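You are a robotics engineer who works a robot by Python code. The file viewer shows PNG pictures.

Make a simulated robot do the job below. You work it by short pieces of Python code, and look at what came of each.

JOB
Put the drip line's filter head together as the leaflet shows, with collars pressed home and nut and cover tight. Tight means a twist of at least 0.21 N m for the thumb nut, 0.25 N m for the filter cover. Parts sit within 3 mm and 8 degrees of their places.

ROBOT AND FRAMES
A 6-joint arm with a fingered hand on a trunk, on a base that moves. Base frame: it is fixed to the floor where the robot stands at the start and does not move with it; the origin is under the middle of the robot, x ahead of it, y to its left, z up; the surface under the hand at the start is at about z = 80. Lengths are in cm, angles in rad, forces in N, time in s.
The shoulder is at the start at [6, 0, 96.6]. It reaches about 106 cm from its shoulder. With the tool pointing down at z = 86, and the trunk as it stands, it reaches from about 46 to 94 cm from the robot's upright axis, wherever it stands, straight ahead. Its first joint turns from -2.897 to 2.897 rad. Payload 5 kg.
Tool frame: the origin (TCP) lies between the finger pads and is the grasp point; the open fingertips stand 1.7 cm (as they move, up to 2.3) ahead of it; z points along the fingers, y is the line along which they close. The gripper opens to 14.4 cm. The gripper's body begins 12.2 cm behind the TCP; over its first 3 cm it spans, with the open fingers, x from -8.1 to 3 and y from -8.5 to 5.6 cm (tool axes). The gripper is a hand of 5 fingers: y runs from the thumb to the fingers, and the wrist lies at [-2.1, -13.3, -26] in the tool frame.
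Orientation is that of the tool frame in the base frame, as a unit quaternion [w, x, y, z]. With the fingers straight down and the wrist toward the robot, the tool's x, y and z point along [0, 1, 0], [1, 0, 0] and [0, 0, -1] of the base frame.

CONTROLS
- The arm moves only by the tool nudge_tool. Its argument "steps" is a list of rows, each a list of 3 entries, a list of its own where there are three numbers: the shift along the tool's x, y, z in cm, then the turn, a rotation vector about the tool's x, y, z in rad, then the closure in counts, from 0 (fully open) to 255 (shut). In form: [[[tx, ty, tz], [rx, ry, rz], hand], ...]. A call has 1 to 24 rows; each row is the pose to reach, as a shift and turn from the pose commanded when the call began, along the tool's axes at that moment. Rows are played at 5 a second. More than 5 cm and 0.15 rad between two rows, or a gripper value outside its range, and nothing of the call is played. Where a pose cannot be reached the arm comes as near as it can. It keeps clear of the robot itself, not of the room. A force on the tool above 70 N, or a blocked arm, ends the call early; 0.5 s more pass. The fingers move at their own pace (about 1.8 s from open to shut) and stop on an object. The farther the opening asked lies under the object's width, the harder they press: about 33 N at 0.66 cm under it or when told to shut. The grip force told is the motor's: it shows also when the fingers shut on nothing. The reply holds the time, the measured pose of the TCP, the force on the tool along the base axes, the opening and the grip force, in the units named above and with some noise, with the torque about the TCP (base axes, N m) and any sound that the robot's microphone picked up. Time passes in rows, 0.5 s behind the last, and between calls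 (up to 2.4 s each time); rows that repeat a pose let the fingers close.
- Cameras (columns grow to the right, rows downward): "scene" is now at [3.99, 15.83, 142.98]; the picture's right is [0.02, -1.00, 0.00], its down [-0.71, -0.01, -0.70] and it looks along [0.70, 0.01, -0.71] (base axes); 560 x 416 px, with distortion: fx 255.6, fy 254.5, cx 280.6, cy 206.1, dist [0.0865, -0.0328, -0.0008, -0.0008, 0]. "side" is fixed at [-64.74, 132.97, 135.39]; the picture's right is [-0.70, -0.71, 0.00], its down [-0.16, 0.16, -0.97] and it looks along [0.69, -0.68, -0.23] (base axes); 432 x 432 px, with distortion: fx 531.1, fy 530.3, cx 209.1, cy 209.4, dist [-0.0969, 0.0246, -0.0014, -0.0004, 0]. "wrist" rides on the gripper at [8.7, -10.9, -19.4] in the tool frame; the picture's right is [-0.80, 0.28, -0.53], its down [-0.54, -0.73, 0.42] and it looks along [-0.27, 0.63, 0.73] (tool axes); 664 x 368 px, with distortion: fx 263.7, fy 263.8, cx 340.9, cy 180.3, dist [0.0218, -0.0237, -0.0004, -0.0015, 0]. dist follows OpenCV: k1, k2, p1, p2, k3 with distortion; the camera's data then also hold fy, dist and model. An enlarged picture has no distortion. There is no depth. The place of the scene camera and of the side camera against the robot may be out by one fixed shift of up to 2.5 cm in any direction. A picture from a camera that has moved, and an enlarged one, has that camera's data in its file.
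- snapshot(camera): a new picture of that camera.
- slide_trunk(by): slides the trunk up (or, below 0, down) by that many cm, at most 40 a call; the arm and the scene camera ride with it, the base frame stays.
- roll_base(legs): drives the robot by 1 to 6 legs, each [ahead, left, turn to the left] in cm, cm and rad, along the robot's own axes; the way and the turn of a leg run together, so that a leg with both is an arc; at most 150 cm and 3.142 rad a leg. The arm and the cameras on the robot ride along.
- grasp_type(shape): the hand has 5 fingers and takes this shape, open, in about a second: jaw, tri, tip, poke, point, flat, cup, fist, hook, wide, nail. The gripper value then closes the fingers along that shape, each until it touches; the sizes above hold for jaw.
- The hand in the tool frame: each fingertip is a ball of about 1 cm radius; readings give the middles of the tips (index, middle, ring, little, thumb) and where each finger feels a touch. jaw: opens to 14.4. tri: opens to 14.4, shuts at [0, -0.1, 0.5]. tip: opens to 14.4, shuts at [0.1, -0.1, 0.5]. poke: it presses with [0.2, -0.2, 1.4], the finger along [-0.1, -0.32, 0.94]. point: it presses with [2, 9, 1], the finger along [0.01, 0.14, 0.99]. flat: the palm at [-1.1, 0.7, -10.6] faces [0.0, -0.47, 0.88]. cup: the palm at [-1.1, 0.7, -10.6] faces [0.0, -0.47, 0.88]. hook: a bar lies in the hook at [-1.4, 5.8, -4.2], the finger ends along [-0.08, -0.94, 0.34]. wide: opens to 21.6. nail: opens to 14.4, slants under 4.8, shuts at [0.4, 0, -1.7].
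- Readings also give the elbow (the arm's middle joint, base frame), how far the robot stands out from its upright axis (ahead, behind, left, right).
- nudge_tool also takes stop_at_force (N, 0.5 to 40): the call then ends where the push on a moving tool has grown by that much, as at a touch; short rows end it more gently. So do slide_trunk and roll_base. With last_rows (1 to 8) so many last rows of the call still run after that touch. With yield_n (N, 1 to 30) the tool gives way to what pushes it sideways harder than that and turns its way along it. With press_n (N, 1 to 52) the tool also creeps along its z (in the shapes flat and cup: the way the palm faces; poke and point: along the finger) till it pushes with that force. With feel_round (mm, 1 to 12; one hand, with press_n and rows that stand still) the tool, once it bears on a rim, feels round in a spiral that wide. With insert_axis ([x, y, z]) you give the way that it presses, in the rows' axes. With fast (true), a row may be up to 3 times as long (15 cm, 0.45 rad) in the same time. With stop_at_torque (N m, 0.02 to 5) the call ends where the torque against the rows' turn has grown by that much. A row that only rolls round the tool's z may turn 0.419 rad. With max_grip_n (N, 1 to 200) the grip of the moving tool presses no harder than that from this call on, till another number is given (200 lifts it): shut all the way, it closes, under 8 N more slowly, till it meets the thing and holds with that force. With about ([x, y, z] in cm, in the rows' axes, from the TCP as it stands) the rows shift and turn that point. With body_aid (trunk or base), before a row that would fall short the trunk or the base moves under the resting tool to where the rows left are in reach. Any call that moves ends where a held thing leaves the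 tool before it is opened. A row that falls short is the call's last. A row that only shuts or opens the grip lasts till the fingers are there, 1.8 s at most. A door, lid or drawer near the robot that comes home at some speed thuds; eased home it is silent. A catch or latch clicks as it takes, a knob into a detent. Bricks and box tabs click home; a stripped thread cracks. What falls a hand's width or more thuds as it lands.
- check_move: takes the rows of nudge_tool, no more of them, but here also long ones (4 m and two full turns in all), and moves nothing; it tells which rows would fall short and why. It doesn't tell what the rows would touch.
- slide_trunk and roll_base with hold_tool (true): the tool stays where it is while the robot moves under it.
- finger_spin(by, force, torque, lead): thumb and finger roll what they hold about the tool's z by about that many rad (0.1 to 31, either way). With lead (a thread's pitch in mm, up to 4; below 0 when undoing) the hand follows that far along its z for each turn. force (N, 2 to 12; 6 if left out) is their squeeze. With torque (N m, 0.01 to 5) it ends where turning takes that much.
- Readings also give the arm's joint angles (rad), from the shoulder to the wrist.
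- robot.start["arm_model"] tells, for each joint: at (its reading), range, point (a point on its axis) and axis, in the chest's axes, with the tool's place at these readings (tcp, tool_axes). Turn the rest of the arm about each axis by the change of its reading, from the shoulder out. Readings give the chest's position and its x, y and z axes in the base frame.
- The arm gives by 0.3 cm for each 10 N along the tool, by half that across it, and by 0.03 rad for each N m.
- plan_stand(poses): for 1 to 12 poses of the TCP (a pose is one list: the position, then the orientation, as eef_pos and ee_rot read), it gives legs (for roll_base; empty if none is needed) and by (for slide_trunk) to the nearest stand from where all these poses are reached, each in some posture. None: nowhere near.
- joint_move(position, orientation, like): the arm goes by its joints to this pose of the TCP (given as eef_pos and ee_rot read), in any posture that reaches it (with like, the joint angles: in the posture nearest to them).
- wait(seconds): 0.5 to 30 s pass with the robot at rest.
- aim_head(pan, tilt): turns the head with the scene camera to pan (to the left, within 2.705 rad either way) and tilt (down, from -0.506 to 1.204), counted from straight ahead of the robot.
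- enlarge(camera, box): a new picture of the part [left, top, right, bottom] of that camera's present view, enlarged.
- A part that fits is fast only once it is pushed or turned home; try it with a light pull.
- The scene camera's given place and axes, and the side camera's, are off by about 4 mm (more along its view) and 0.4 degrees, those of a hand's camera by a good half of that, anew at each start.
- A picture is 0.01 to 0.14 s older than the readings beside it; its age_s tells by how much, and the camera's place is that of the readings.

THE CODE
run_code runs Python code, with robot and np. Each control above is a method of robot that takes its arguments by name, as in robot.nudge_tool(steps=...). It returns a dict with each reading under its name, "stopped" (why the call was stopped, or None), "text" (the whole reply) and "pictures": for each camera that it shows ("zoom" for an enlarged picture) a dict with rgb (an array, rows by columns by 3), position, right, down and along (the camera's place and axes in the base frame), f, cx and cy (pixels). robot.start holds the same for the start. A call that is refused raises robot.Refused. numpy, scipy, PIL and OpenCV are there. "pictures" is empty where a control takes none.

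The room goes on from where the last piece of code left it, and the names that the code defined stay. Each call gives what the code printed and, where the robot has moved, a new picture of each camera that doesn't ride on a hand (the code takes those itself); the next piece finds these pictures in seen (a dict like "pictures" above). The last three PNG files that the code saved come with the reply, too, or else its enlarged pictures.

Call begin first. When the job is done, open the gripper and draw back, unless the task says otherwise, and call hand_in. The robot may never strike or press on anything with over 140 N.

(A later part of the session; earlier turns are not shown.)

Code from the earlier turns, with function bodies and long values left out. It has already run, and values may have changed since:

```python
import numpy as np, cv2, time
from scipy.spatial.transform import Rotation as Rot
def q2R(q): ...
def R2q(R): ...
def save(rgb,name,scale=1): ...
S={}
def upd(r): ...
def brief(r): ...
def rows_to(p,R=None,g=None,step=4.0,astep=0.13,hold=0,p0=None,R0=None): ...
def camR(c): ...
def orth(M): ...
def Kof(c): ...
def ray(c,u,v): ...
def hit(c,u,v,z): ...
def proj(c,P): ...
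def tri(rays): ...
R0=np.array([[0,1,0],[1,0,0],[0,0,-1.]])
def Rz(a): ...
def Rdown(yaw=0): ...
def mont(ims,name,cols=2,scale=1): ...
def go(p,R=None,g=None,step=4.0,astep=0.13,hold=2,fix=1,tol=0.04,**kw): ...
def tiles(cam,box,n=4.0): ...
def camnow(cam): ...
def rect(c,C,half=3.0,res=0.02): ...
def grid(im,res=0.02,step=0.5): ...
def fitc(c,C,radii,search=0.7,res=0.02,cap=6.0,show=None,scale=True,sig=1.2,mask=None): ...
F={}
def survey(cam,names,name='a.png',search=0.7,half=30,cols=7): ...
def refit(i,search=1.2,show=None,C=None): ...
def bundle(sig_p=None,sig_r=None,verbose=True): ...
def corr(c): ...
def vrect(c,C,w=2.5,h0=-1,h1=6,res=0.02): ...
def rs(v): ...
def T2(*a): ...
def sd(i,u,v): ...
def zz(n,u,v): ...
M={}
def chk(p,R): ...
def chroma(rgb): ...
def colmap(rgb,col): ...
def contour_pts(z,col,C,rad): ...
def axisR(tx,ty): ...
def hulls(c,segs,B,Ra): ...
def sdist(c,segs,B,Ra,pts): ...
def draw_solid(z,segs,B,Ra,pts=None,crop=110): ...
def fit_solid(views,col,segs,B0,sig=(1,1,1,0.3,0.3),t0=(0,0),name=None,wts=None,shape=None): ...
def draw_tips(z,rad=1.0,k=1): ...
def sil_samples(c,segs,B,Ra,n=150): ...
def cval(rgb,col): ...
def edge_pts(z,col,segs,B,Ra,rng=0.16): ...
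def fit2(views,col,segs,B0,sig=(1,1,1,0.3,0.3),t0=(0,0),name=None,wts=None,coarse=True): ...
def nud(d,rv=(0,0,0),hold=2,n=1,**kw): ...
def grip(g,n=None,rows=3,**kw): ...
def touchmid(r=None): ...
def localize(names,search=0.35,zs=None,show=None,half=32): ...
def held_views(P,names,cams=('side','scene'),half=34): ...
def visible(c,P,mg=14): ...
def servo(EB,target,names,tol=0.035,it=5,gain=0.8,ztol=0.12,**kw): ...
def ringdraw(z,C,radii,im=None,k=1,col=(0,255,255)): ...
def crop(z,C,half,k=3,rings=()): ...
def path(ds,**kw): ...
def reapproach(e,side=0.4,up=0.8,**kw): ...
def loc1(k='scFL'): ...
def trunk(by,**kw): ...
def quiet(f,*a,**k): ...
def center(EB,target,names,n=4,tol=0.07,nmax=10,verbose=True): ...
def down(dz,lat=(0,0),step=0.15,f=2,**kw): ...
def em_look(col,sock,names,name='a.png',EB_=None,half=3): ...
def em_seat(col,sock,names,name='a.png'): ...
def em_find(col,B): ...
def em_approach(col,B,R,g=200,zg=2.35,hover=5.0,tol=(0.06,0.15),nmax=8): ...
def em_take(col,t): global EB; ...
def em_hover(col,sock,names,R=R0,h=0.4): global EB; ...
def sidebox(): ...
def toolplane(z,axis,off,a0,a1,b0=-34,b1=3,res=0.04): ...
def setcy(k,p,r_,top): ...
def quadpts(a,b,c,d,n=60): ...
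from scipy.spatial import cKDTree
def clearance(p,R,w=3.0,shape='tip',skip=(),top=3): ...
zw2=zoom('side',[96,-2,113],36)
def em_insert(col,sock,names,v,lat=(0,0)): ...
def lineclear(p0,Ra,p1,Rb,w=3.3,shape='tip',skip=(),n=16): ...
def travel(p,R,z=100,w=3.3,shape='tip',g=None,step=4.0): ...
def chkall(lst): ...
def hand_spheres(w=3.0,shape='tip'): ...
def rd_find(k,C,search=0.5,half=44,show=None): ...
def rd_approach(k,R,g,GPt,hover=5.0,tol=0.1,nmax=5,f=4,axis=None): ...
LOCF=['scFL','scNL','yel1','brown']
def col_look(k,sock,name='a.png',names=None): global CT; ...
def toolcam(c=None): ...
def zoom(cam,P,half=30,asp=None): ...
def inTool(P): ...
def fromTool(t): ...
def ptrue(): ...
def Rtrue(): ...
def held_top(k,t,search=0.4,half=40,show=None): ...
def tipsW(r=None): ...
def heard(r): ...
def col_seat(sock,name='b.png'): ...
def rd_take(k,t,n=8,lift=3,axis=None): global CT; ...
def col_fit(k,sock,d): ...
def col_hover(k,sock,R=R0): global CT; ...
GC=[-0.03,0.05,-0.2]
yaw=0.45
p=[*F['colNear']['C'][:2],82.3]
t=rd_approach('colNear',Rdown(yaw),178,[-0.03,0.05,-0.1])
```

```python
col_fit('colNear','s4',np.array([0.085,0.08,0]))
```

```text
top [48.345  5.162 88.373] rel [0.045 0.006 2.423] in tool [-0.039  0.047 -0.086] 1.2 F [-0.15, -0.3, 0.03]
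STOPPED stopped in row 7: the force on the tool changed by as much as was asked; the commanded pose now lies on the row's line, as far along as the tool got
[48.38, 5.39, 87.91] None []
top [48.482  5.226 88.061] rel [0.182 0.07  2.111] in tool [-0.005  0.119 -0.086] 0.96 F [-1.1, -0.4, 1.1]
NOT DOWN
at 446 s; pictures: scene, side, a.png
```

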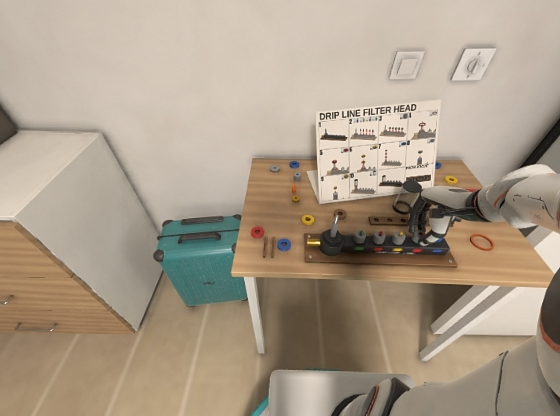

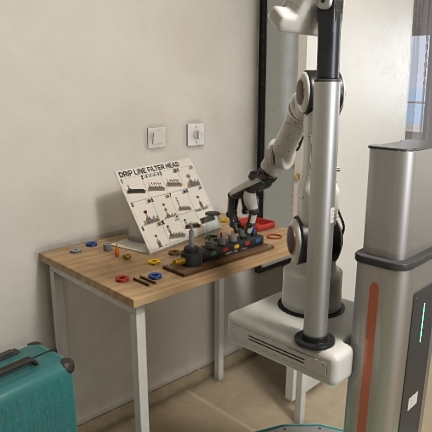

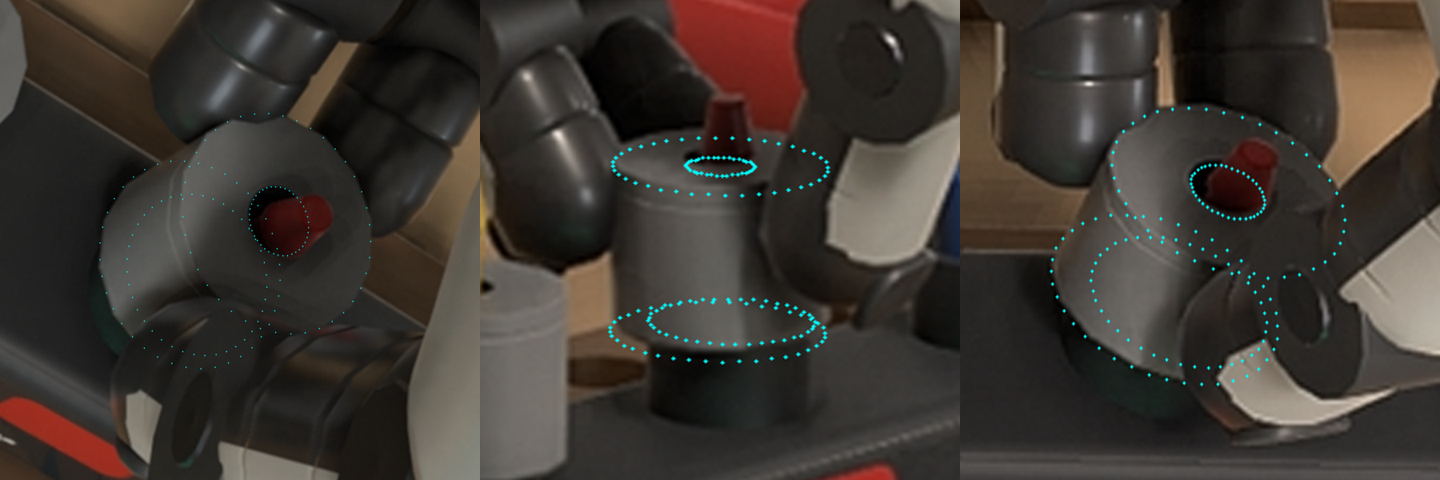

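```python
def col_finish(k,sock,lat=(0,0),dz=1.35):
    r=down(dz,lat,f=4,step=0.1); print(r['eef_pos'],r.get('mean force'),heard(r)); sn=heard(r)
    top,t=col_look(k,sock)
    if top[2]>87.65: print('NOT DOWN'); return False
    r=grip(255,20,rows=3); sn+=heard(r)
    r=path([[0,0,0]]*6,press_n=13); print('press',r['eef_pos'],r.get('mean force'),heard(r)); sn+=heard(r)
    r=path([[0,0,0.1*i] for i in range(1,6)]+[[0,0,0.5]]*3); print(r['eef_pos'],r.get('mean force'),heard(r))
    for i in range(8):
        if r['mean force'][2]<-2.2: break
        r=path([[0,0,0.09]]*4); print(r['eef_pos'],r.get('mean force'),heard(r))
    if r['mean force'][2]>-2.2: print('NOT FAST',sn); return False
    r=path([[0,0,-0.12]]*3)
    r=grip(178,rows=3); r=nud([0,0,5],n=5); col_seat(sock); print('sounds',sn); return True
r=path([[0,0,0.35],[-0.06,-0.06,0.35],[-0.06,-0.06,0.35],[-0.06,-0.06,0.35]])
top,t=col_look('colNear','s4',name='c.png')
e=(F['s4']['C']-top)[:2]+[0.04,-0.03]
if np.linalg.norm(e)>0.06:
    r=path([[*(e*0.7),0]]*3); top,t=col_look('colNear','s4',name='c.png')
col_finish('colNear','s4',dz=top[2]-87.1)
```

```text
top [48.405  5.233 88.244] rel [0.105 0.077 2.294] in tool [-0.019  0.113 -0.086] 1.07 F [-0.19, 0.24, -0.02]
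top [48.322  5.111 88.185] rel [ 0.022 -0.045  2.235] in tool [-0.012  0.105 -0.086] 1.18 F [-0.14, 0.1, 0.34]
STOPPED stopped in row 7: the force on the tool changed by as much as was asked; the commanded pose now lies on the row's line, as far along as the tool got
[48.18, 4.98, 88.01] None []
top [48.259  5.037 88.025] rel [-0.041 -0.119  2.075] in tool [-0.03   0.104 -0.086] 1.18 F [0.7, -0.4, 1.8]
NOT DOWN
at 450 s; pictures: scene, side, c.png, a.png
```

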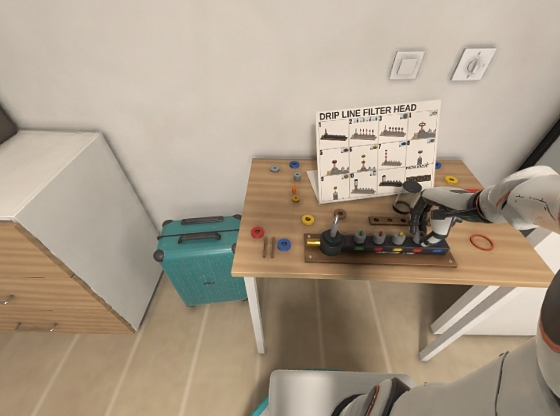

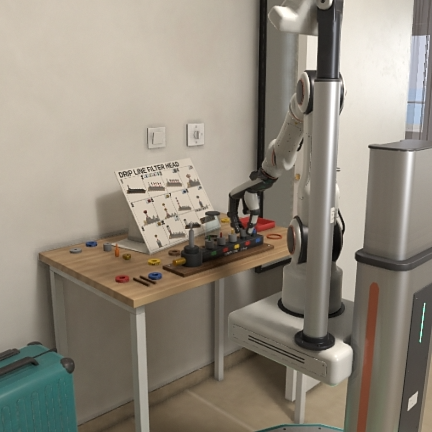

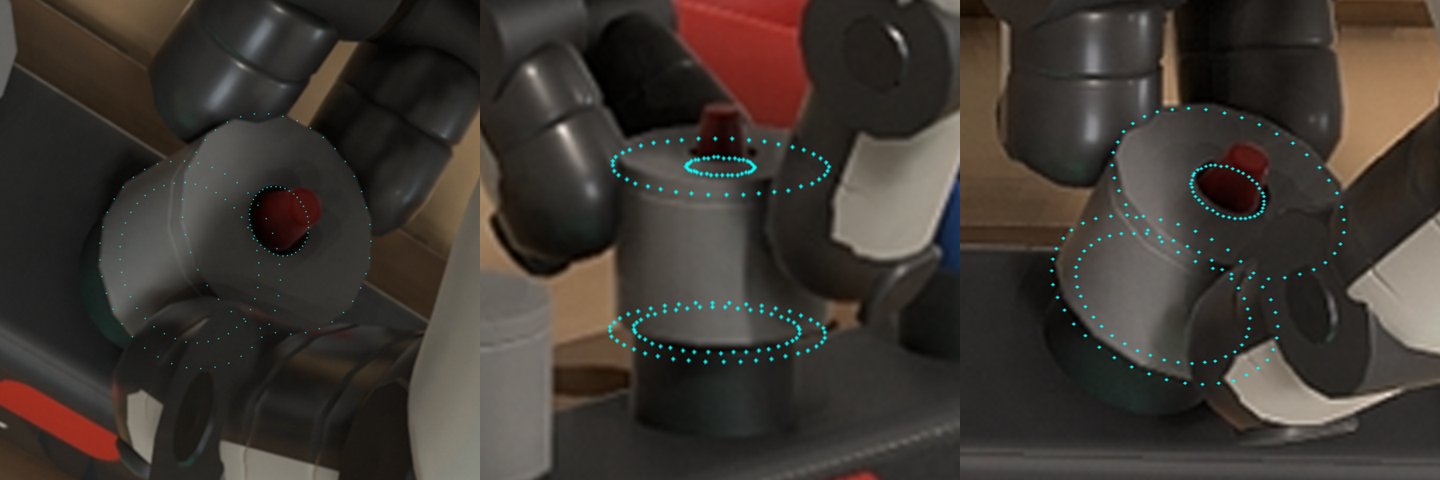

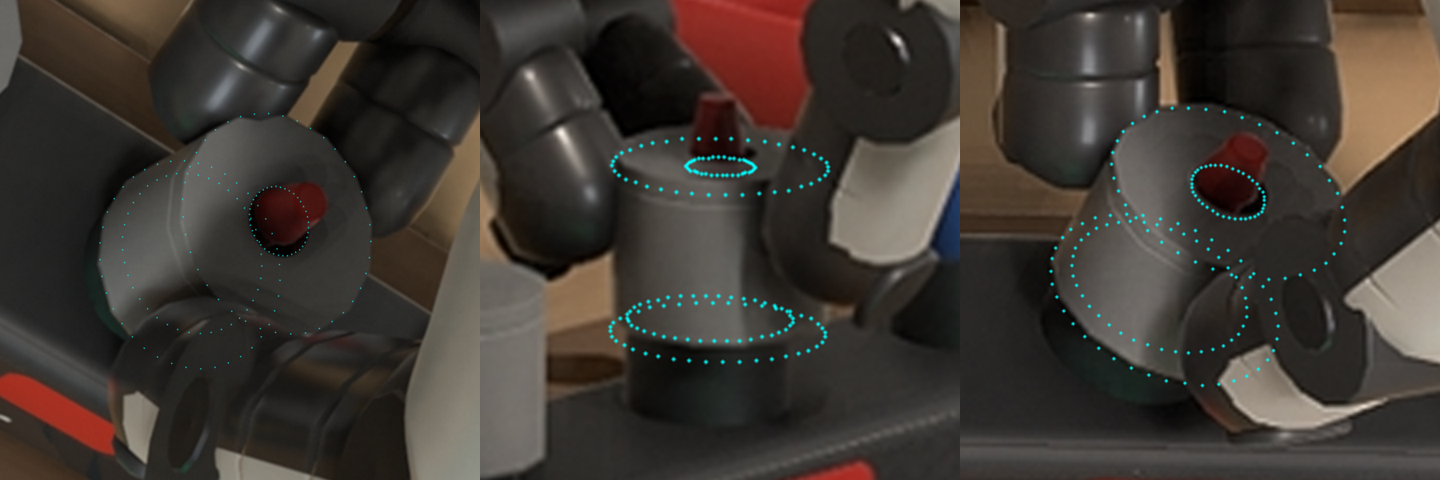

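```python
CT=np.array([-0.03+0.05,0.104-0.06,-0.2])
r=path([[0.03*i,0.025*i,0] for i in range(1,6)]+[[0.15,0.125,0]]*3,press_n=2.5); print(r['eef_pos'],r.get('mean force'),heard(r),r['stopped'])
top,t=col_look('colNear','s4')
```

```text
[48.31, 5.15, 87.82] [-0.99, -0.52, 1.92] [] None
top [48.292  5.233 88.133] rel [-0.008  0.076  2.183] in tool [ 0.02   0.028 -0.2  ] 1.12 F [-0.99, -0.52, 1.92]
at 452 s; pictures: scene, side, a.png
```

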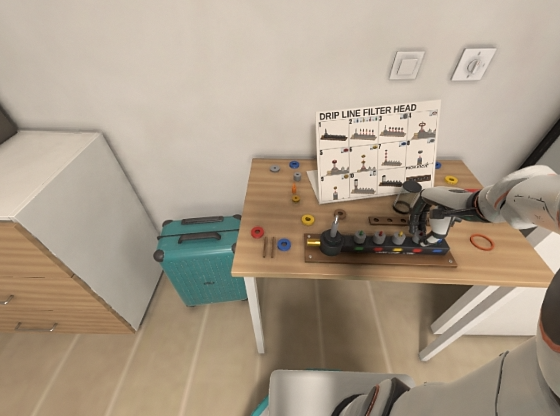

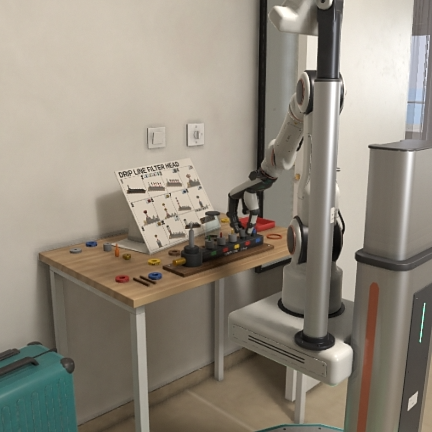

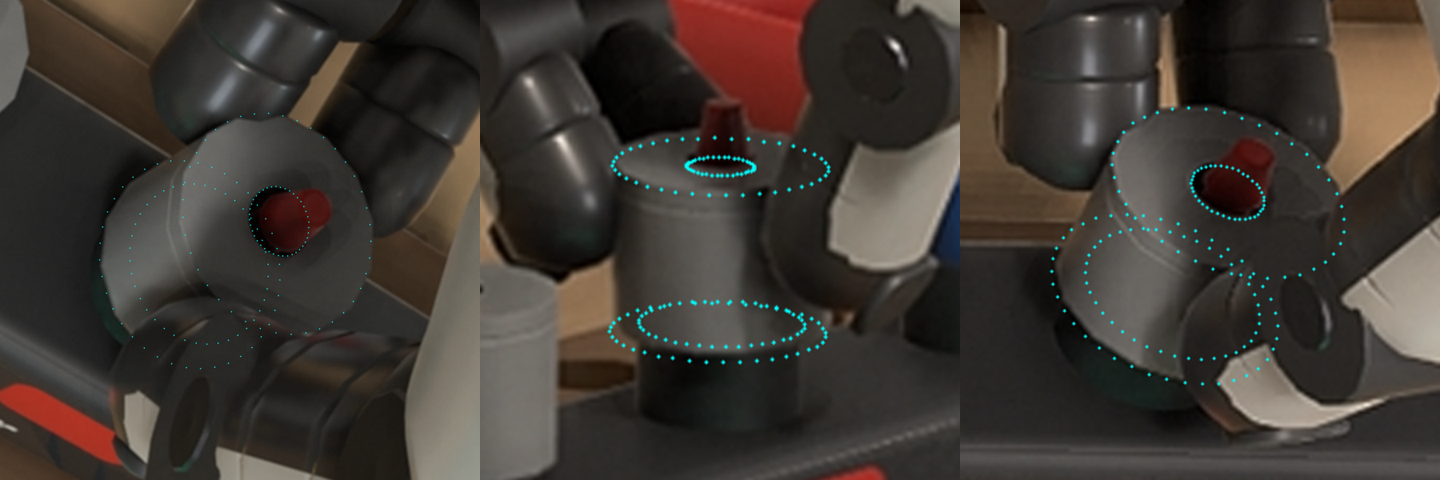

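```python
r=nud([0,0,0.35],rv=[0,-0.04,0],n=3)
def col_center(k,sock,ztop,bias=(0,0),n=6,tol=0.045):
    global CT
    cmd=np.zeros(3); bs=[]; tgt=np.array([*(F[sock]['C'][:2]+bias),ztop])
    for i in range(n+1):
        t,sc_,z,P=held_top(k,CT,search=0.3); quiet(localize,LOCF); cur=ptrue()+Rtrue()@t; e=tgt-cur
        bs.append(cur-cmd); d=tgt-np.mean(bs[-3:],0)-cmd; print(' err',e,'mean',d)
        if (i>=1 and np.linalg.norm(e[:2])<tol and np.linalg.norm(d[:2])<0.04) or i==n: break
        path([d+[0,0,0.15],d,d]); cmd+=d
    return e,d
e,d=col_center('colNear','s4',88.42)
top,t=col_look('colNear','s4')
```

```text
err [-0.129 -0.126  0.095] mean [-0.129 -0.126  0.095]
 err [-0.016 -0.032 -0.049] mean [-0.008 -0.016 -0.024]
top [48.32   5.189 88.468] rel [0.02  0.033 2.518] in tool [ 0.025  0.04  -0.2  ] 1.16 F [-0.2, -0.7, -0.2]
at 454 s; pictures: scene, side, a.png
```

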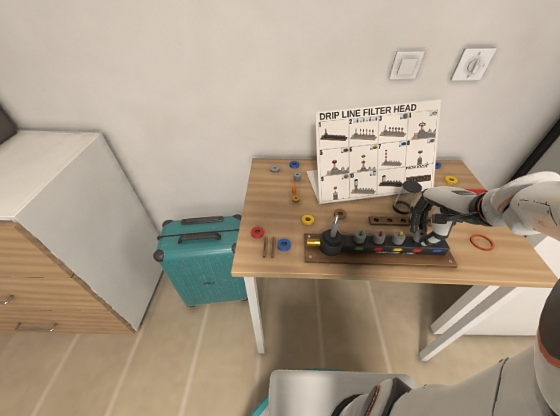

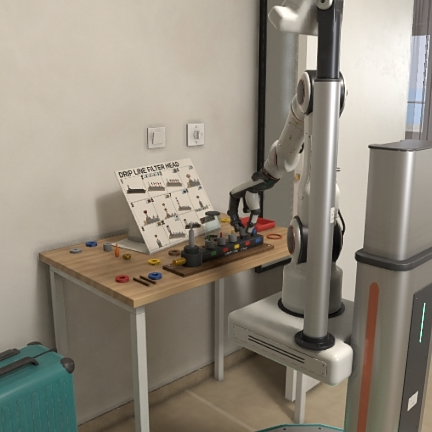

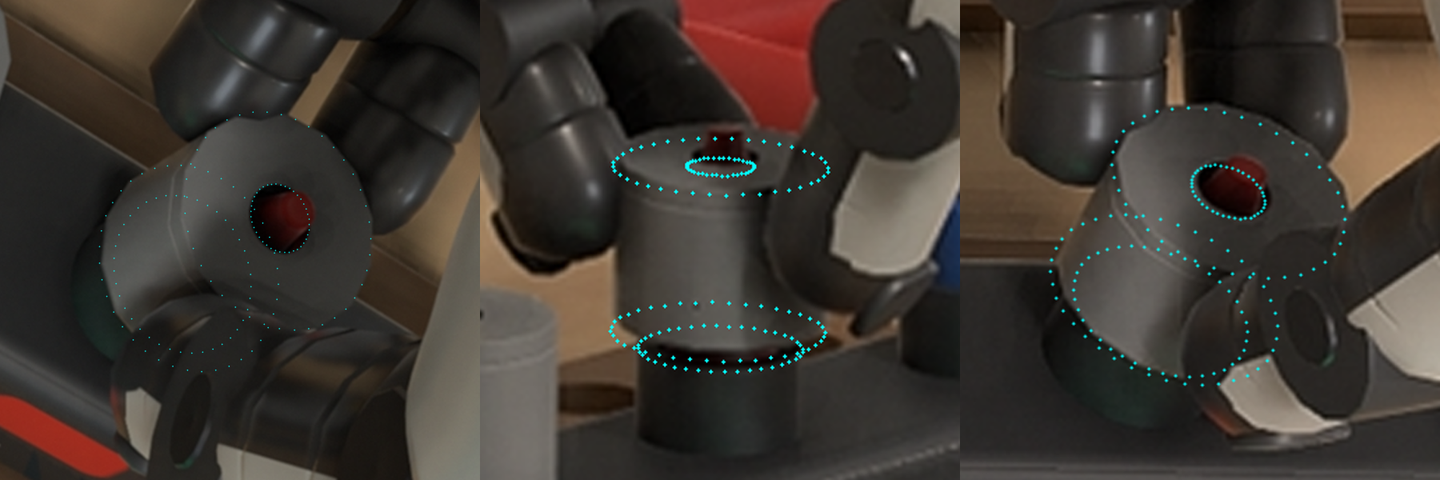

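```python
for i in (1,2,3): F['c%d'%i]=dict(C=np.array([*F['s%d'%i]['C'][:2],87.39]),radii=[0.45,1.43])
LOCF=['c3','c2','c1','scFL','scNL','yel1']
D=localize(LOCF); print(ptrue(),S['p'])
e,d=col_center('colNear','s4',88.45)
top,t=col_look('colNear','s4')
```

```text
loc [('c3', [0.05, -0.08], np.float64(1.5)), ('c2', [0.04, -0.05], np.float64(1.5)), ('c1', [0.04, -0.02], np.float64(1.4)), ('yel1', [0.09, 0.06], np.float64(1.3))] D [-0.003 -0.06   0.083  0.001 -0.001  0.001] res 0.7
[48.252  5.129 88.284] [48.24  5.2  88.32]
 err [ 0.026 -0.005 -0.035] mean [ 0.026 -0.005 -0.035]
 err [ 0.105  0.079 -0.058] mean [ 0.053  0.04  -0.029]
 err [ 0.002 -0.01   0.037] mean [ 0.001 -0.003  0.012]
top [48.291  5.17  88.414] rel [-0.009  0.014  2.464] in tool [ 0.032  0.03  -0.201] 1.08 F [-0.5, 1.0, -0.9]
at 456 s; pictures: scene, side, a.png
```

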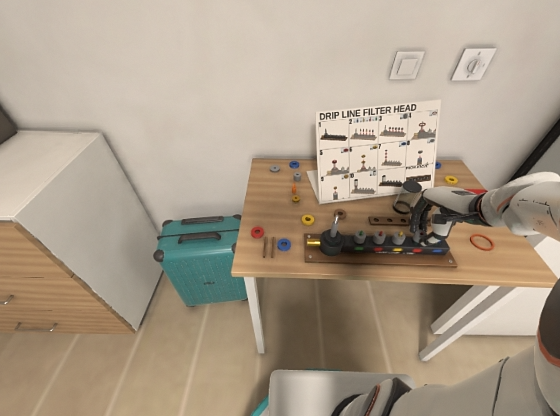

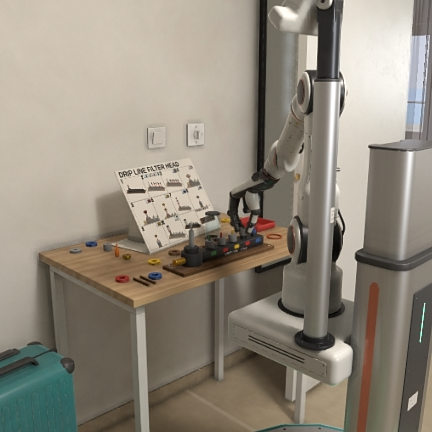

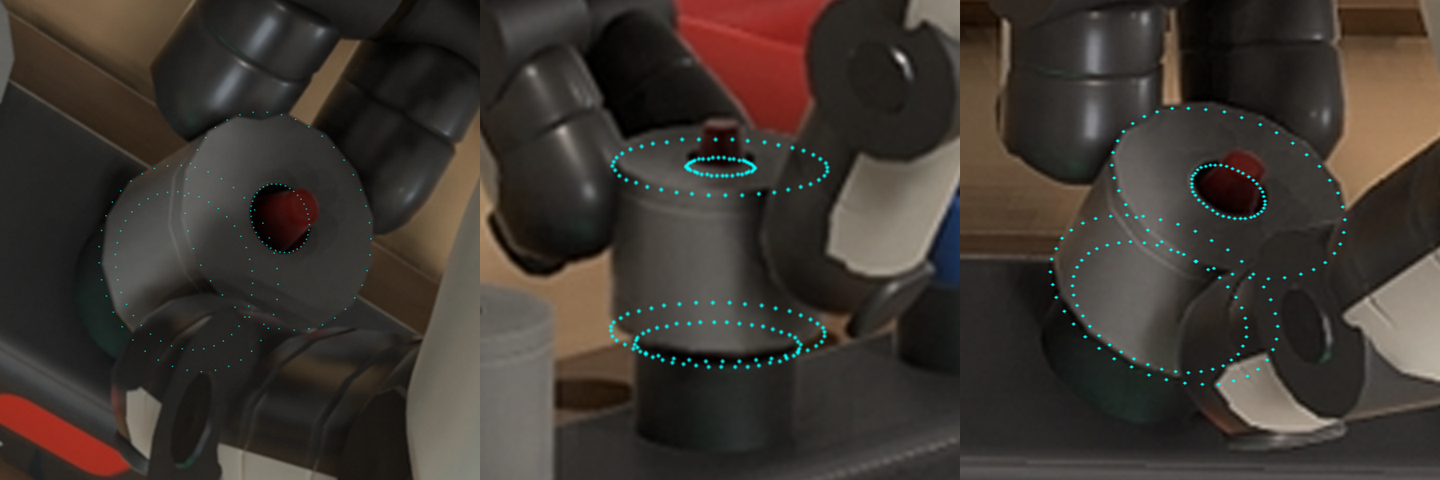

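```python
col_finish('colNear','s4',lat=(0.04,0.01),dz=1.35)
```

```text
STOPPED stopped in row 15: the force on the tool changed by as much as was asked; the commanded pose now lies on the row's line, as far along as the tool got
[48.18, 5.2, 87.2] None ['heard: snap']
top [48.329  5.13  87.362] rel [ 0.029 -0.026  1.412] in tool [ 0.031  0.093 -0.198] 1.1 F [-1.1, 1.0, 3.2]
press [48.34, 5.07, 86.98] [-3.14, 3.67, 10.92] []
[48.35, 5.08, 87.02] [-3.51, 3.22, 4.28] []
[48.32, 5.12, 87.27] [-1.71, 3.01, 2.0] []
[48.31, 5.13, 87.29] [-0.72, 2.82, 0.39] []
[48.31, 5.14, 87.31] [-0.19, 2.0, -2.34] []
wrist [ 0.014 -0.011  0.   ] 1.27
side [ 0.233 -0.202  0.   ] 0.83
scene [ 0.065 -0.019  0.   ] 1.17
sounds ['heard: snap']
at 470 s; pictures: scene, side, a.png, b.png
```

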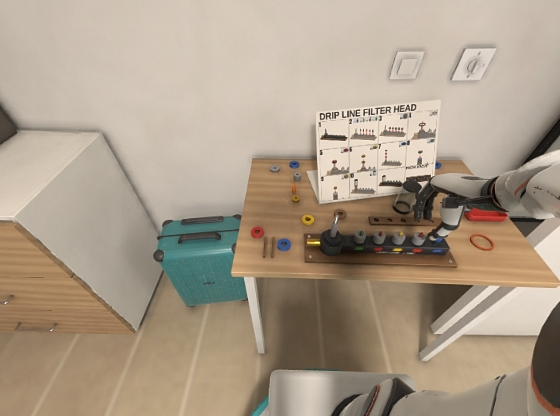

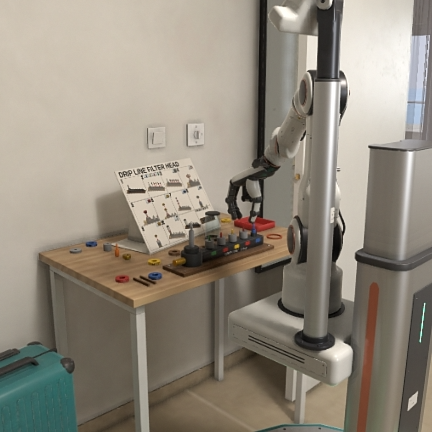

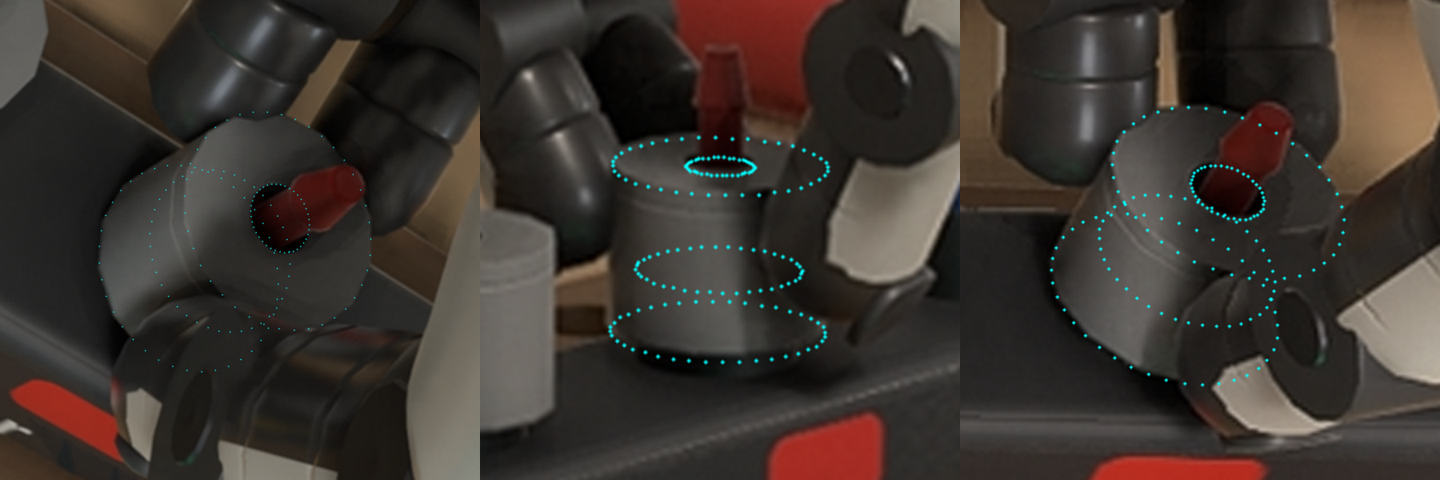

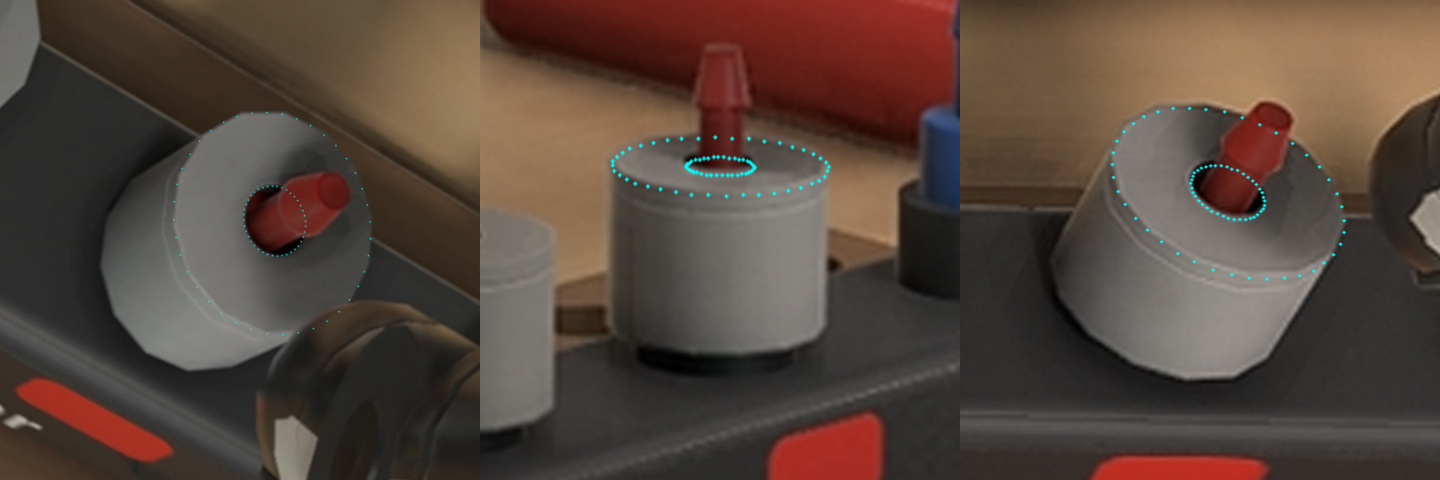

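```python
F['c4']=dict(C=np.array([*F['s4']['C'][:2],87.39]),radii=[0.45,1.43])
r=travel([55,40],R0,z=100.5,shape='tri',w=4.5)
r=go([66,54,101],Rdown(-0.9),fix=0); brief(r)
D=localize(['colFarR','plate','blueFarL','yel1','brown'])
LA=zoom('wrist',[82,34,88],110); LA['D']=D
LB=zoom('side',[80,33,92],62); LC=zoom('scene',[82,33,92],62)
save(LA['rgb'],'a.png',2); save(LB['rgb'],'b.png',2); save(LC['rgb'],'c.png',2)
```

```text
t 476.3 p [66.1, 54.11, 101.03] q [0.001, 0.944, 0.329, 0.001] F [0.2, -0.6, -0.1] T [-0.02, 0.04, 0.04] w 4.28 gf 0.0 stop None
loc [('colFarR', [-0.16, 0.01], np.float64(1.4)), ('plate', [-0.13, 0.0], np.float64(1.6)), ('blueFarL', [-0.14, -0.04], np.float64(1.1))] D [-0.156  0.041  0.01  -0.    -0.001 -0.001] res 2.1
at 476 s; pictures: scene, side, a.png, b.png, c.png
```

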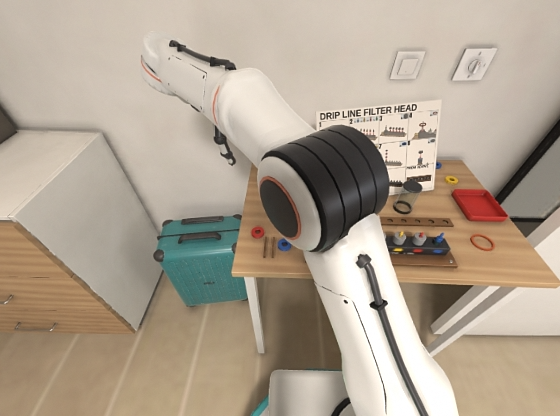

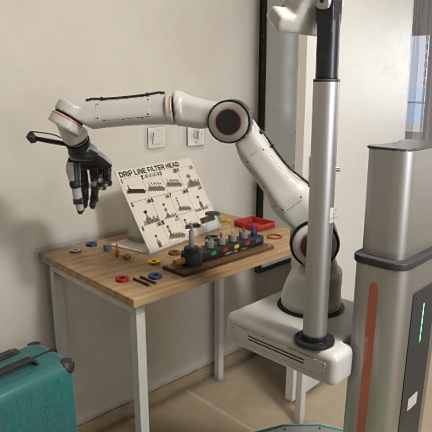

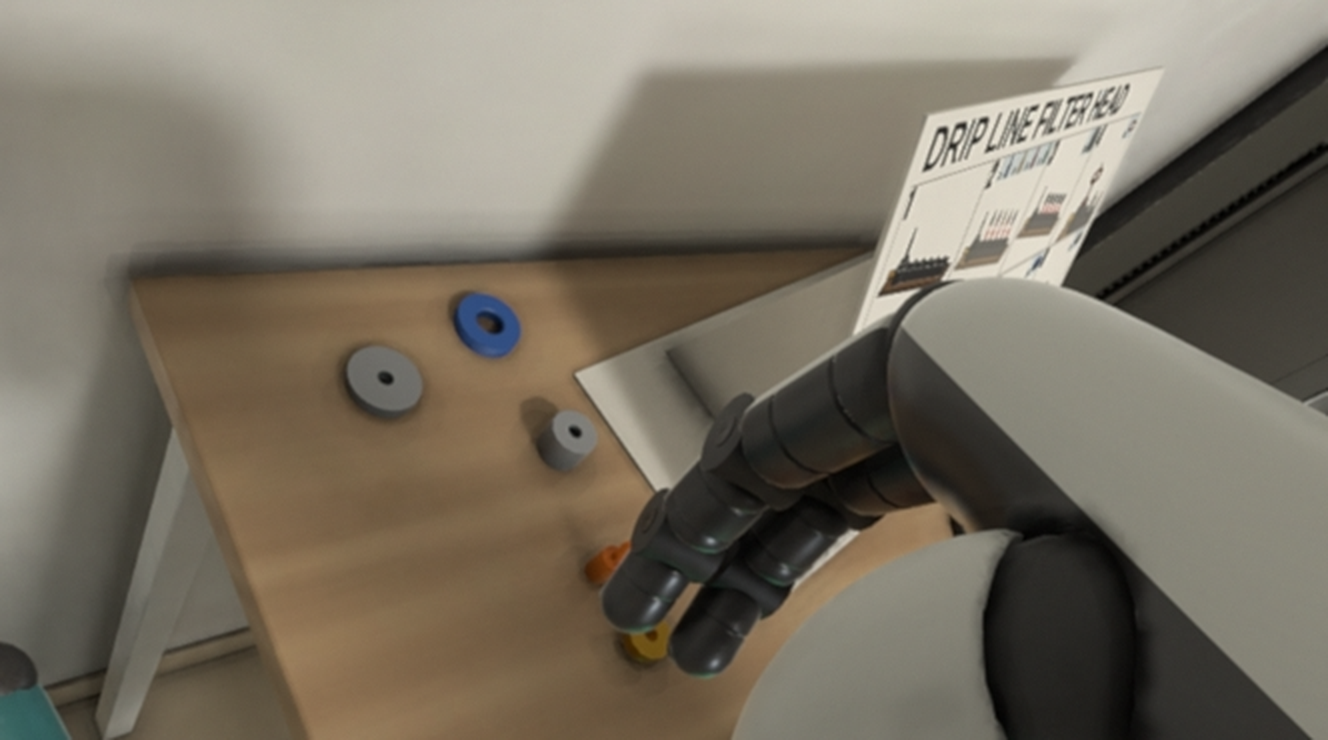

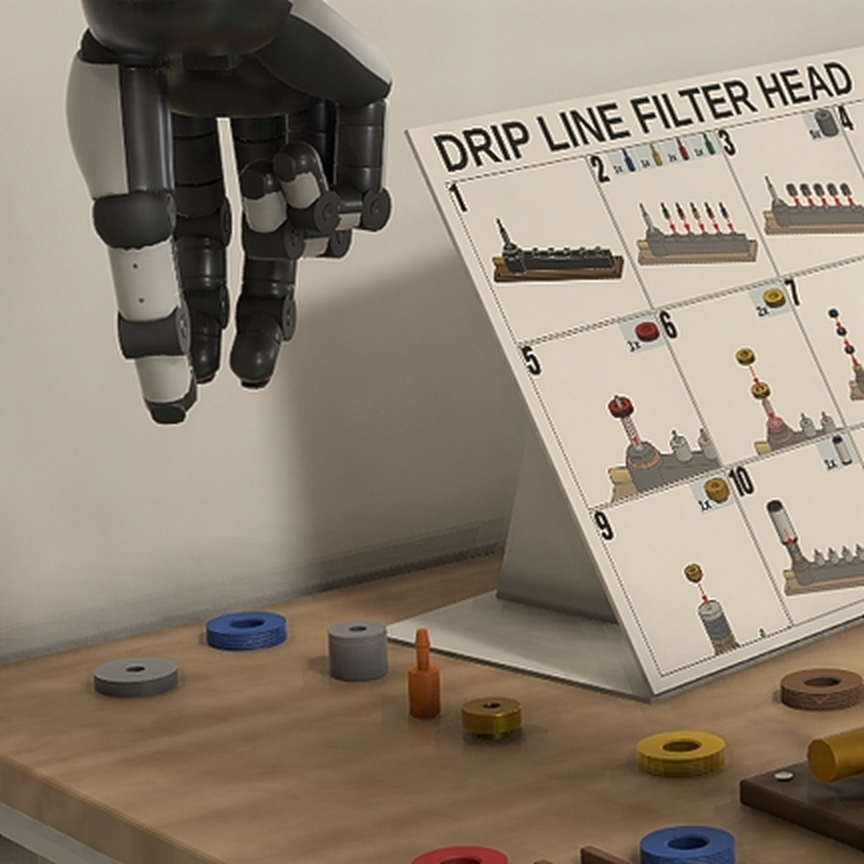

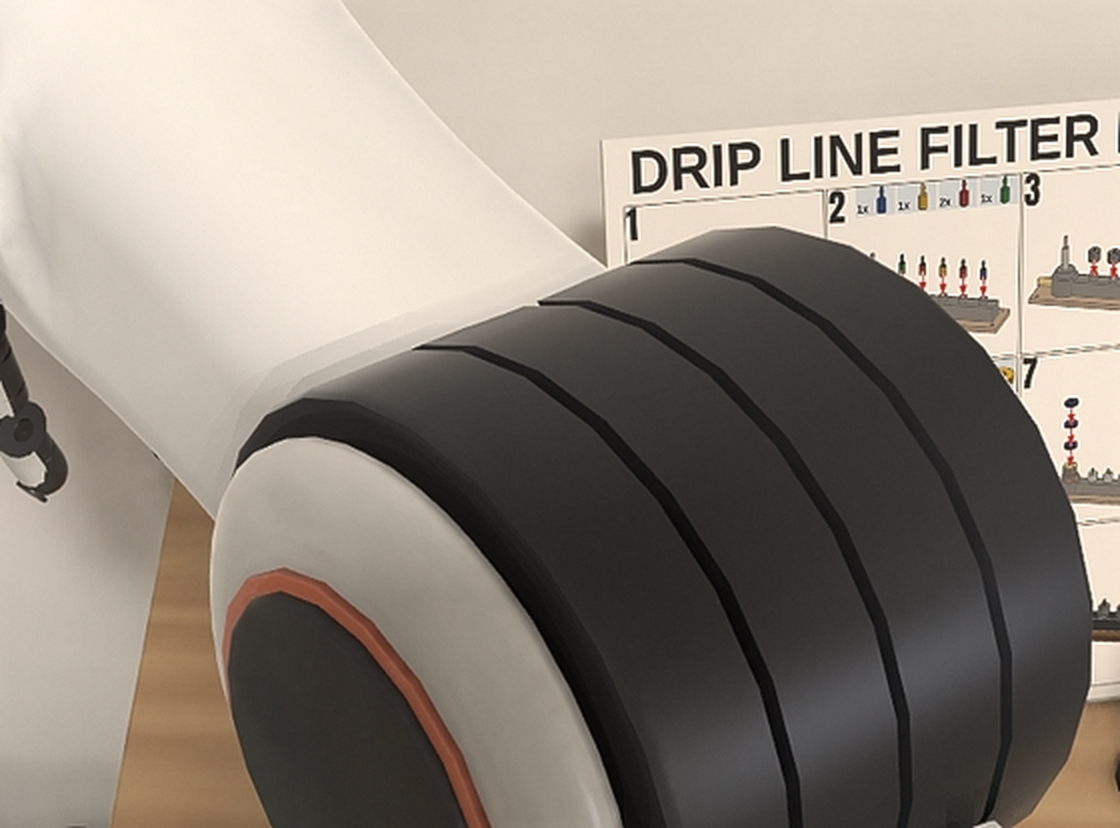

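```python
TL,e=T2((LA,465,56.5),(LB,203.5,64),(LC,300.5,69.5)); print('TL',TL,e)
print('plate corner',hit(corr(LA),287.5,187,80.3))
print('side wall',T2((LA,334,175),(LB,248,298.5)), hit(corr(LB),308,311,80.3))
print('table edge',hit(corr(LA),66.5,140.5,80.1),hit(corr(LA),430,125,80.1))
q1=zoom('scene',[96,-1,113],35); q2=zw2
mont([q1,q2],'a.png',2,1.4)
```

```text
TL [ 82.183  32.411 106.722] [0.05 0.04 0.02]
plate corner [86.334 33.045 80.3  ]
side wall (array([86.9  , 24.746, 80.477]), array([0.13, 0.13])) [79.19  22.895 80.3  ]
table edge [95.193 55.545 80.1  ] [94.327 -5.683 80.1  ]
at 476 s; pictures: a.png
```

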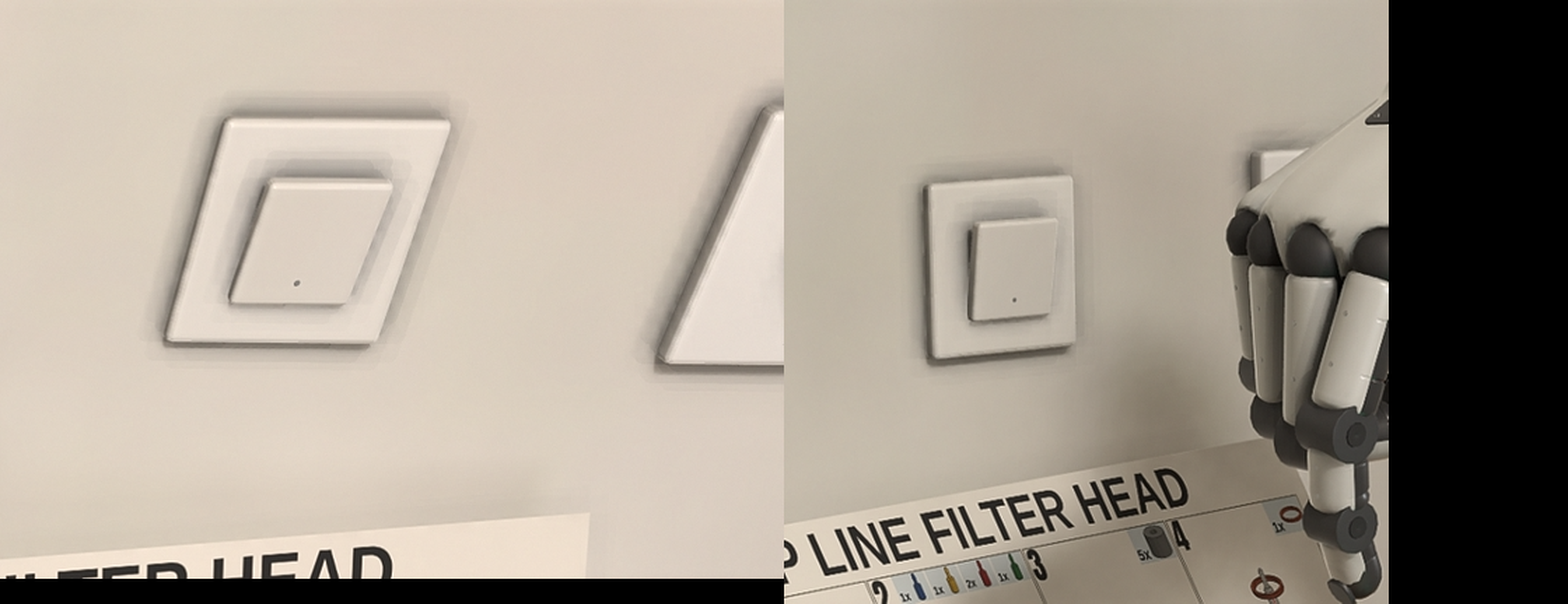

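```python
for a,b in (((226,120),(930,184)),((450,120),(1073,177)),((168,340),(933,358)),((375,340),(1075,344))):
    print(T2((q1,a[0]/1.4,a[1]/1.4),(q2,(b[0]-784)/1.4,b[1]/1.4)))
BL=np.array([67.6,29.65,80.2]); BR=np.array([75.35,-11.8,80.2]); TLc=np.array([82.2,32.45,106.8]); TRc=TLc+BR-BL
wdir=(BR-BL)/np.linalg.norm(BR-BL); PB=np.array([86.35,33.05,80.3])
sw0=BL+wdir*8.2; sw1=np.array([86.9,24.8,80.3]); sw2=TLc+wdir*8.2
sides=[quadpts(sw0+wdir*o,sw1+wdir*o,sw2+wdir*o,sw2+wdir*o,60) for o in (0,25.8)]
LEAF=cKDTree(np.vstack([quadpts(BL,BR,TLc,TRc,130),quadpts(BL,BR,PB,PB+BR-BL,60)]+sides))
```

```text
(array([ 95.12 ,   7.825, 119.15 ]), array([0.04, 0.04]))
(array([ 95.129,  -0.516, 119.1  ]), array([0.04, 0.04]))
(array([ 95.556,   7.543, 111.189]), array([0.06, 0.06]))
(array([ 95.238,  -0.575, 111.276]), array([0.01, 0.01]))
at 476 s; pictures: none, as the robot has not moved
```

```python
WALLX=96.5
def Rpose(yaw,roll=0,pitch=0):
    """roll>0 leans the hand toward its index side (+x), pitch>0 leans it back toward the wrist side"""
    return Rdown(yaw)@Rot.from_rotvec([0,-roll,0]).as_matrix()@Rot.from_rotvec([-pitch,0,0]).as_matrix()
print(Rpose(0,0.3)@[0,0,-10],Rpose(0,0,0.3)@[0,0,-10])
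def forearm(p,R,base=None):
    base=np.array(S['r']['chest position'][:2])+[6,0] if base is None else np.array(base)
    wv=np.array(p)+R@[-2.1,-13.3,-26]; d=np.array([*(base-wv[:2]),0]); d/=np.linalg.norm(d); d[2]=0.1
    P=wv+np.outer(np.arange(0,35,1.),d); return round(float((LEAF.query(P)[0]-5.2).min()),1)
def rank(k,ztcp,w,shape,n=8,skip=(),yaws=np.arange(-1.6,1.61,0.2),rolls=(-0.3,0,0.15,0.3,0.45),pitches=(0,)):
    out=[]
    for yaw in yaws:
        for roll in rolls:
            for pitch in pitches:
                R=Rpose(yaw,roll,pitch); p=np.array([*F[k]['C'][:2],ztcp-0.5])-R@[0,0,0.5]
                c=clearance(p,R,w,shape,skip=(k,)+tuple(skip),top=2); fa=forearm(p,R)
                out.append((min(c[0][1],fa),round(yaw,2),roll,pitch,c,fa))
    for roll in rolls:
        for o in sorted([o for o in out if o[2]==roll],key=lambda a:-a[0])[:n]: print(k,shape,o)
rank('colFarR',82.2,4.3,'tri',n=2)
rank('blueFarL',81.65,5.2,'tri',n=2,skip=('colFarR',),rolls=(-0.2,0,0.2))
rank('blueFarL',81.65,5.2,'tip',n=2,skip=('colFarR',))
rank('plate',81.65,5.2,'tri',n=3,skip=('colFarR','blueFarL'),rolls=(0,))
```

```text
[0.    2.955 9.553] [-2.955  0.     9.553]
colFarR tri (0.6, np.float64(-1.6), -0.3, 0, [('leaf', 0.6), ('emO_t', 1.7)], 15.1)
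colFarR tri (-0.8, np.float64(-1.4), -0.3, 0, [('leaf', -0.8), ('emO_t', 2.3)], 14.4)
colFarR tri (0.3, np.float64(-1.6), 0, 0, [('leaf', 0.3), ('wall', 3.5)], 12.5)
colFarR tri (-0.1, np.float64(-1.0), 0, 0, [('leaf', -0.1), ('blueFarL', 3.8)], 12.0)
colFarR tri (1.3, np.float64(-0.4), 0.15, 0, [('leaf', 1.3), ('emO_t', 2.0)], 11.0)
colFarR tri (1.1, np.float64(-0.6), 0.15, 0, [('leaf', 1.1), ('blueFarL', 2.4)], 11.7)
colFarR tri (1.6, np.float64(-0.2), 0.3, 0, [('emO_t', 1.6), ('blueFarL', 1.7)], 12.1)
colFarR tri (1.5, np.float64(-0.4), 0.3, 0, [('leaf', 1.5), ('blueFarL', 1.8)], 12.8)
colFarR tri (1.8, np.float64(0.6), 0.45, 0, [('emO_t', 1.8), ('leaf', 2.4)], 10.5)
colFarR tri (1.5, np.float64(-0.4), 0.45, 0, [('blueFarL', 1.5), ('leaf', 1.6)], 15.1)
blueFarL tri (1.5, np.float64(-1.0), -0.2, 0, [('plate', 1.5), ('wall', 1.5)], 8.4)
blueFarL tri (1.3, np.float64(-1.4), -0.2, 0, [('plate', 1.3), ('wall', 1.5)], 11.6)
blueFarL tri (0.7, np.float64(-1.0), 0, 0, [('wall', 0.7), ('plate', 1.4)], 9.9)
blueFarL tri (-0.1, np.float64(-1.2), 0, 0, [('wall', -0.1), ('plate', 1.2)], 10.8)
blueFarL tri (-0.7, np.float64(0.4), 0.2, 0, [('leaf', -0.7), ('wall', -0.6)], 0.8)
blueFarL tri (-0.8, np.float64(-1.0), 0.2, 0, [('wall', -0.8), ('plate', 1.3)], 11.3)
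blueFarL tip (1.5, np.float64(-1.0), -0.3, 0, [('plate', 1.5), ('wall', 2.3)], 7.8)
blueFarL tip (1.3, np.float64(-1.6), -0.3, 0, [('wall', 1.3), ('plate', 1.5)], 13.1)
blueFarL tip (1.0, np.float64(-1.0), 0, 0, [('wall', 1.0), ('plate', 1.4)], 9.9)
blueFarL tip (0.2, np.float64(-0.8), 0, 0, [('wall', 0.2), ('plate', 1.9)], 8.5)
blueFarL tip (-0.4, np.float64(-1.0), 0.15, 0, [('wall', -0.4), ('plate', 1.4)], 11.0)
blueFarL tip (-0.6, np.float64(0.2), 0.15, 0, [('wall', -0.6), ('leaf', 0.3)], 1.7)
blueFarL tip (0.0, np.float64(0.4), 0.3, 0, [('wall', 0.0), ('leaf', 1.6)], 3.0)
blueFarL tip (-0.4, np.float64(0.2), 0.3, 0, [('wall', -0.4), ('leaf', 3.0)], 5.0)
blueFarL tip (0.7, np.float64(0.6), 0.45, 0, [('wall', 0.7), ('leaf', 1.8)], 4.1)
blueFarL tip (0.6, np.float64(0.4), 0.45, 0, [('wall', 0.6), ('leaf', 2.3)], 6.3)
plate tri (3.5, np.float64(-1.0), 0, 0, [('wall', 3.5), ('leaf', 7.6)], 17.8)
plate tri (2.7, np.float64(-1.2), 0, 0, [('wall', 2.7), ('leaf', 7.1)], 18.4)
plate tri (2.7, np.float64(-0.8), 0, 0, [('wall', 2.7), ('leaf', 8.3)], 16.6)
at 476 s; pictures: none, as the robot has not moved
```

```python
k='colFarR'
for yaw,roll,pitch in ((-0.3,0.25,0),(-0.25,0.3,0),(-0.4,0.22,0),(-0.3,0.25,0.08),(0.0,0.3,0)):
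    R=Rpose(yaw,roll,pitch); p=np.array([*F[k]['C'][:2],81.65])-R@[0,0.05,0.5]; ax=np.array([0,0.35,1.])
    print(yaw,roll,pitch,clearance(p,R,4.3,'tri',skip=(k,)),lineclear(p,R,p+ax*5,R,4.3,'tri',skip=(k,)),lineclear(p+ax*5,R,[78,47,93],R,4.3,'tri',skip=(k,)),forearm(p,R),chk(p,R).split('\n')[0][:150])
```

```text
-0.3 0.25 0 [('leaf', 1.5), ('blueFarL', 1.8), ('emO_t', 1.8)] ('leaf', 1.5) ('leaf', 2.9) 11.8 every row is in reach
-0.25 0.3 0 [('leaf', 1.7), ('blueFarL', 1.7), ('emO_t', 1.7)] ('leaf', 1.7) ('leaf', 3.7) 12.4 every row is in reach
-0.4 0.22 0 [('leaf', 1.4), ('blueFarL', 1.9), ('emO_t', 2.1)] ('leaf', 1.4) ('leaf', 2.4) 11.8 every row is in reach
-0.3 0.25 0.08 [('emO_t', 1.5), ('emO', 1.7), ('leaf', 1.7)] ('emO_t', 1.5) ('leaf', 2.9) 13.1 every row is in reach
0.0 0.3 0 [('emO_t', 1.2), ('emO', 1.7), ('blueFarL', 1.8)] ('emO_t', 1.2) ('emO_t', 3.5) 11.3 every row is in reach
at 476 s; pictures: scene, side
```

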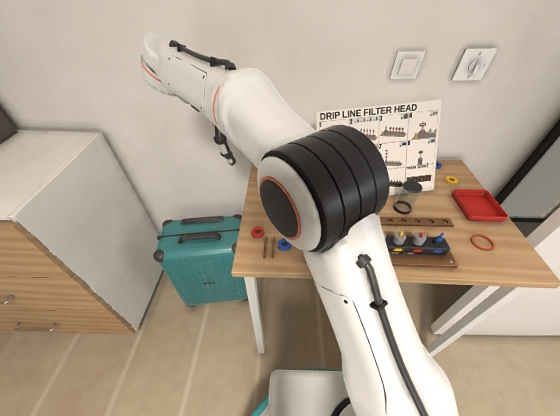

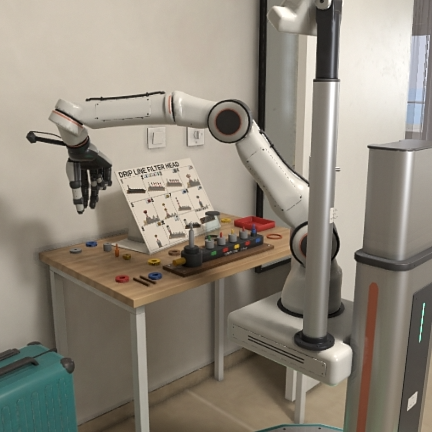

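```python
Rk=Rpose(-0.28,0.27); p=np.array([*F[k]['C'][:2],81.65])-Rk@[-0.03,0.05,0.5]; GPk=Rk.T@(F[k]['C']-p); print(GPk)
ax=Rk@[0,0,-1]; ax=ax/ax[2]
print(lineclear(S['p'],S['R'],[76,49,95],Rk,4.3,'tri'))
r=go([76,49,95],Rk,g=178,fix=0); r=go(p+ax*7+[0,1,0],Rk,fix=0,step=2,stop_at_force=4); brief(r)
if not r['stopped']: t=rd_approach(k,Rk,178,GPk,hover=4.5,axis=ax,f=3); brief(S['r'])
```

```text
[-0.227  0.05  -0.21 ]
('leaf', 10.7)
t 483.6 p [82.42, 39.94, 89.21] q [0.079, 0.791, 0.597, -0.108] F [0.0, 0.6, -0.1] T [0.03, -0.02, -0.03] w 4.28 gf 0.1 stop None
hover [81.726 36.962 82.387] [0.041 0.112 0.   ] 1.2
 in tool [-0.4    0.359 -0.037] 1.28
 in tool [-0.065 -0.155 -0.38 ] 1.23
 in tool [-0.127  0.044 -0.373] 1.23
 in tool [-0.209  0.148 -0.092] 1.24
t 489.4 p [81.72, 36.99, 82.1] q [0.083, 0.792, 0.595, -0.104] F [0.1, 0.3, 2.1] T [0.07, -0.09, 0.01] w 4.21 gf 0.0 stop None
at 489 s; pictures: scene, side, a.png
```

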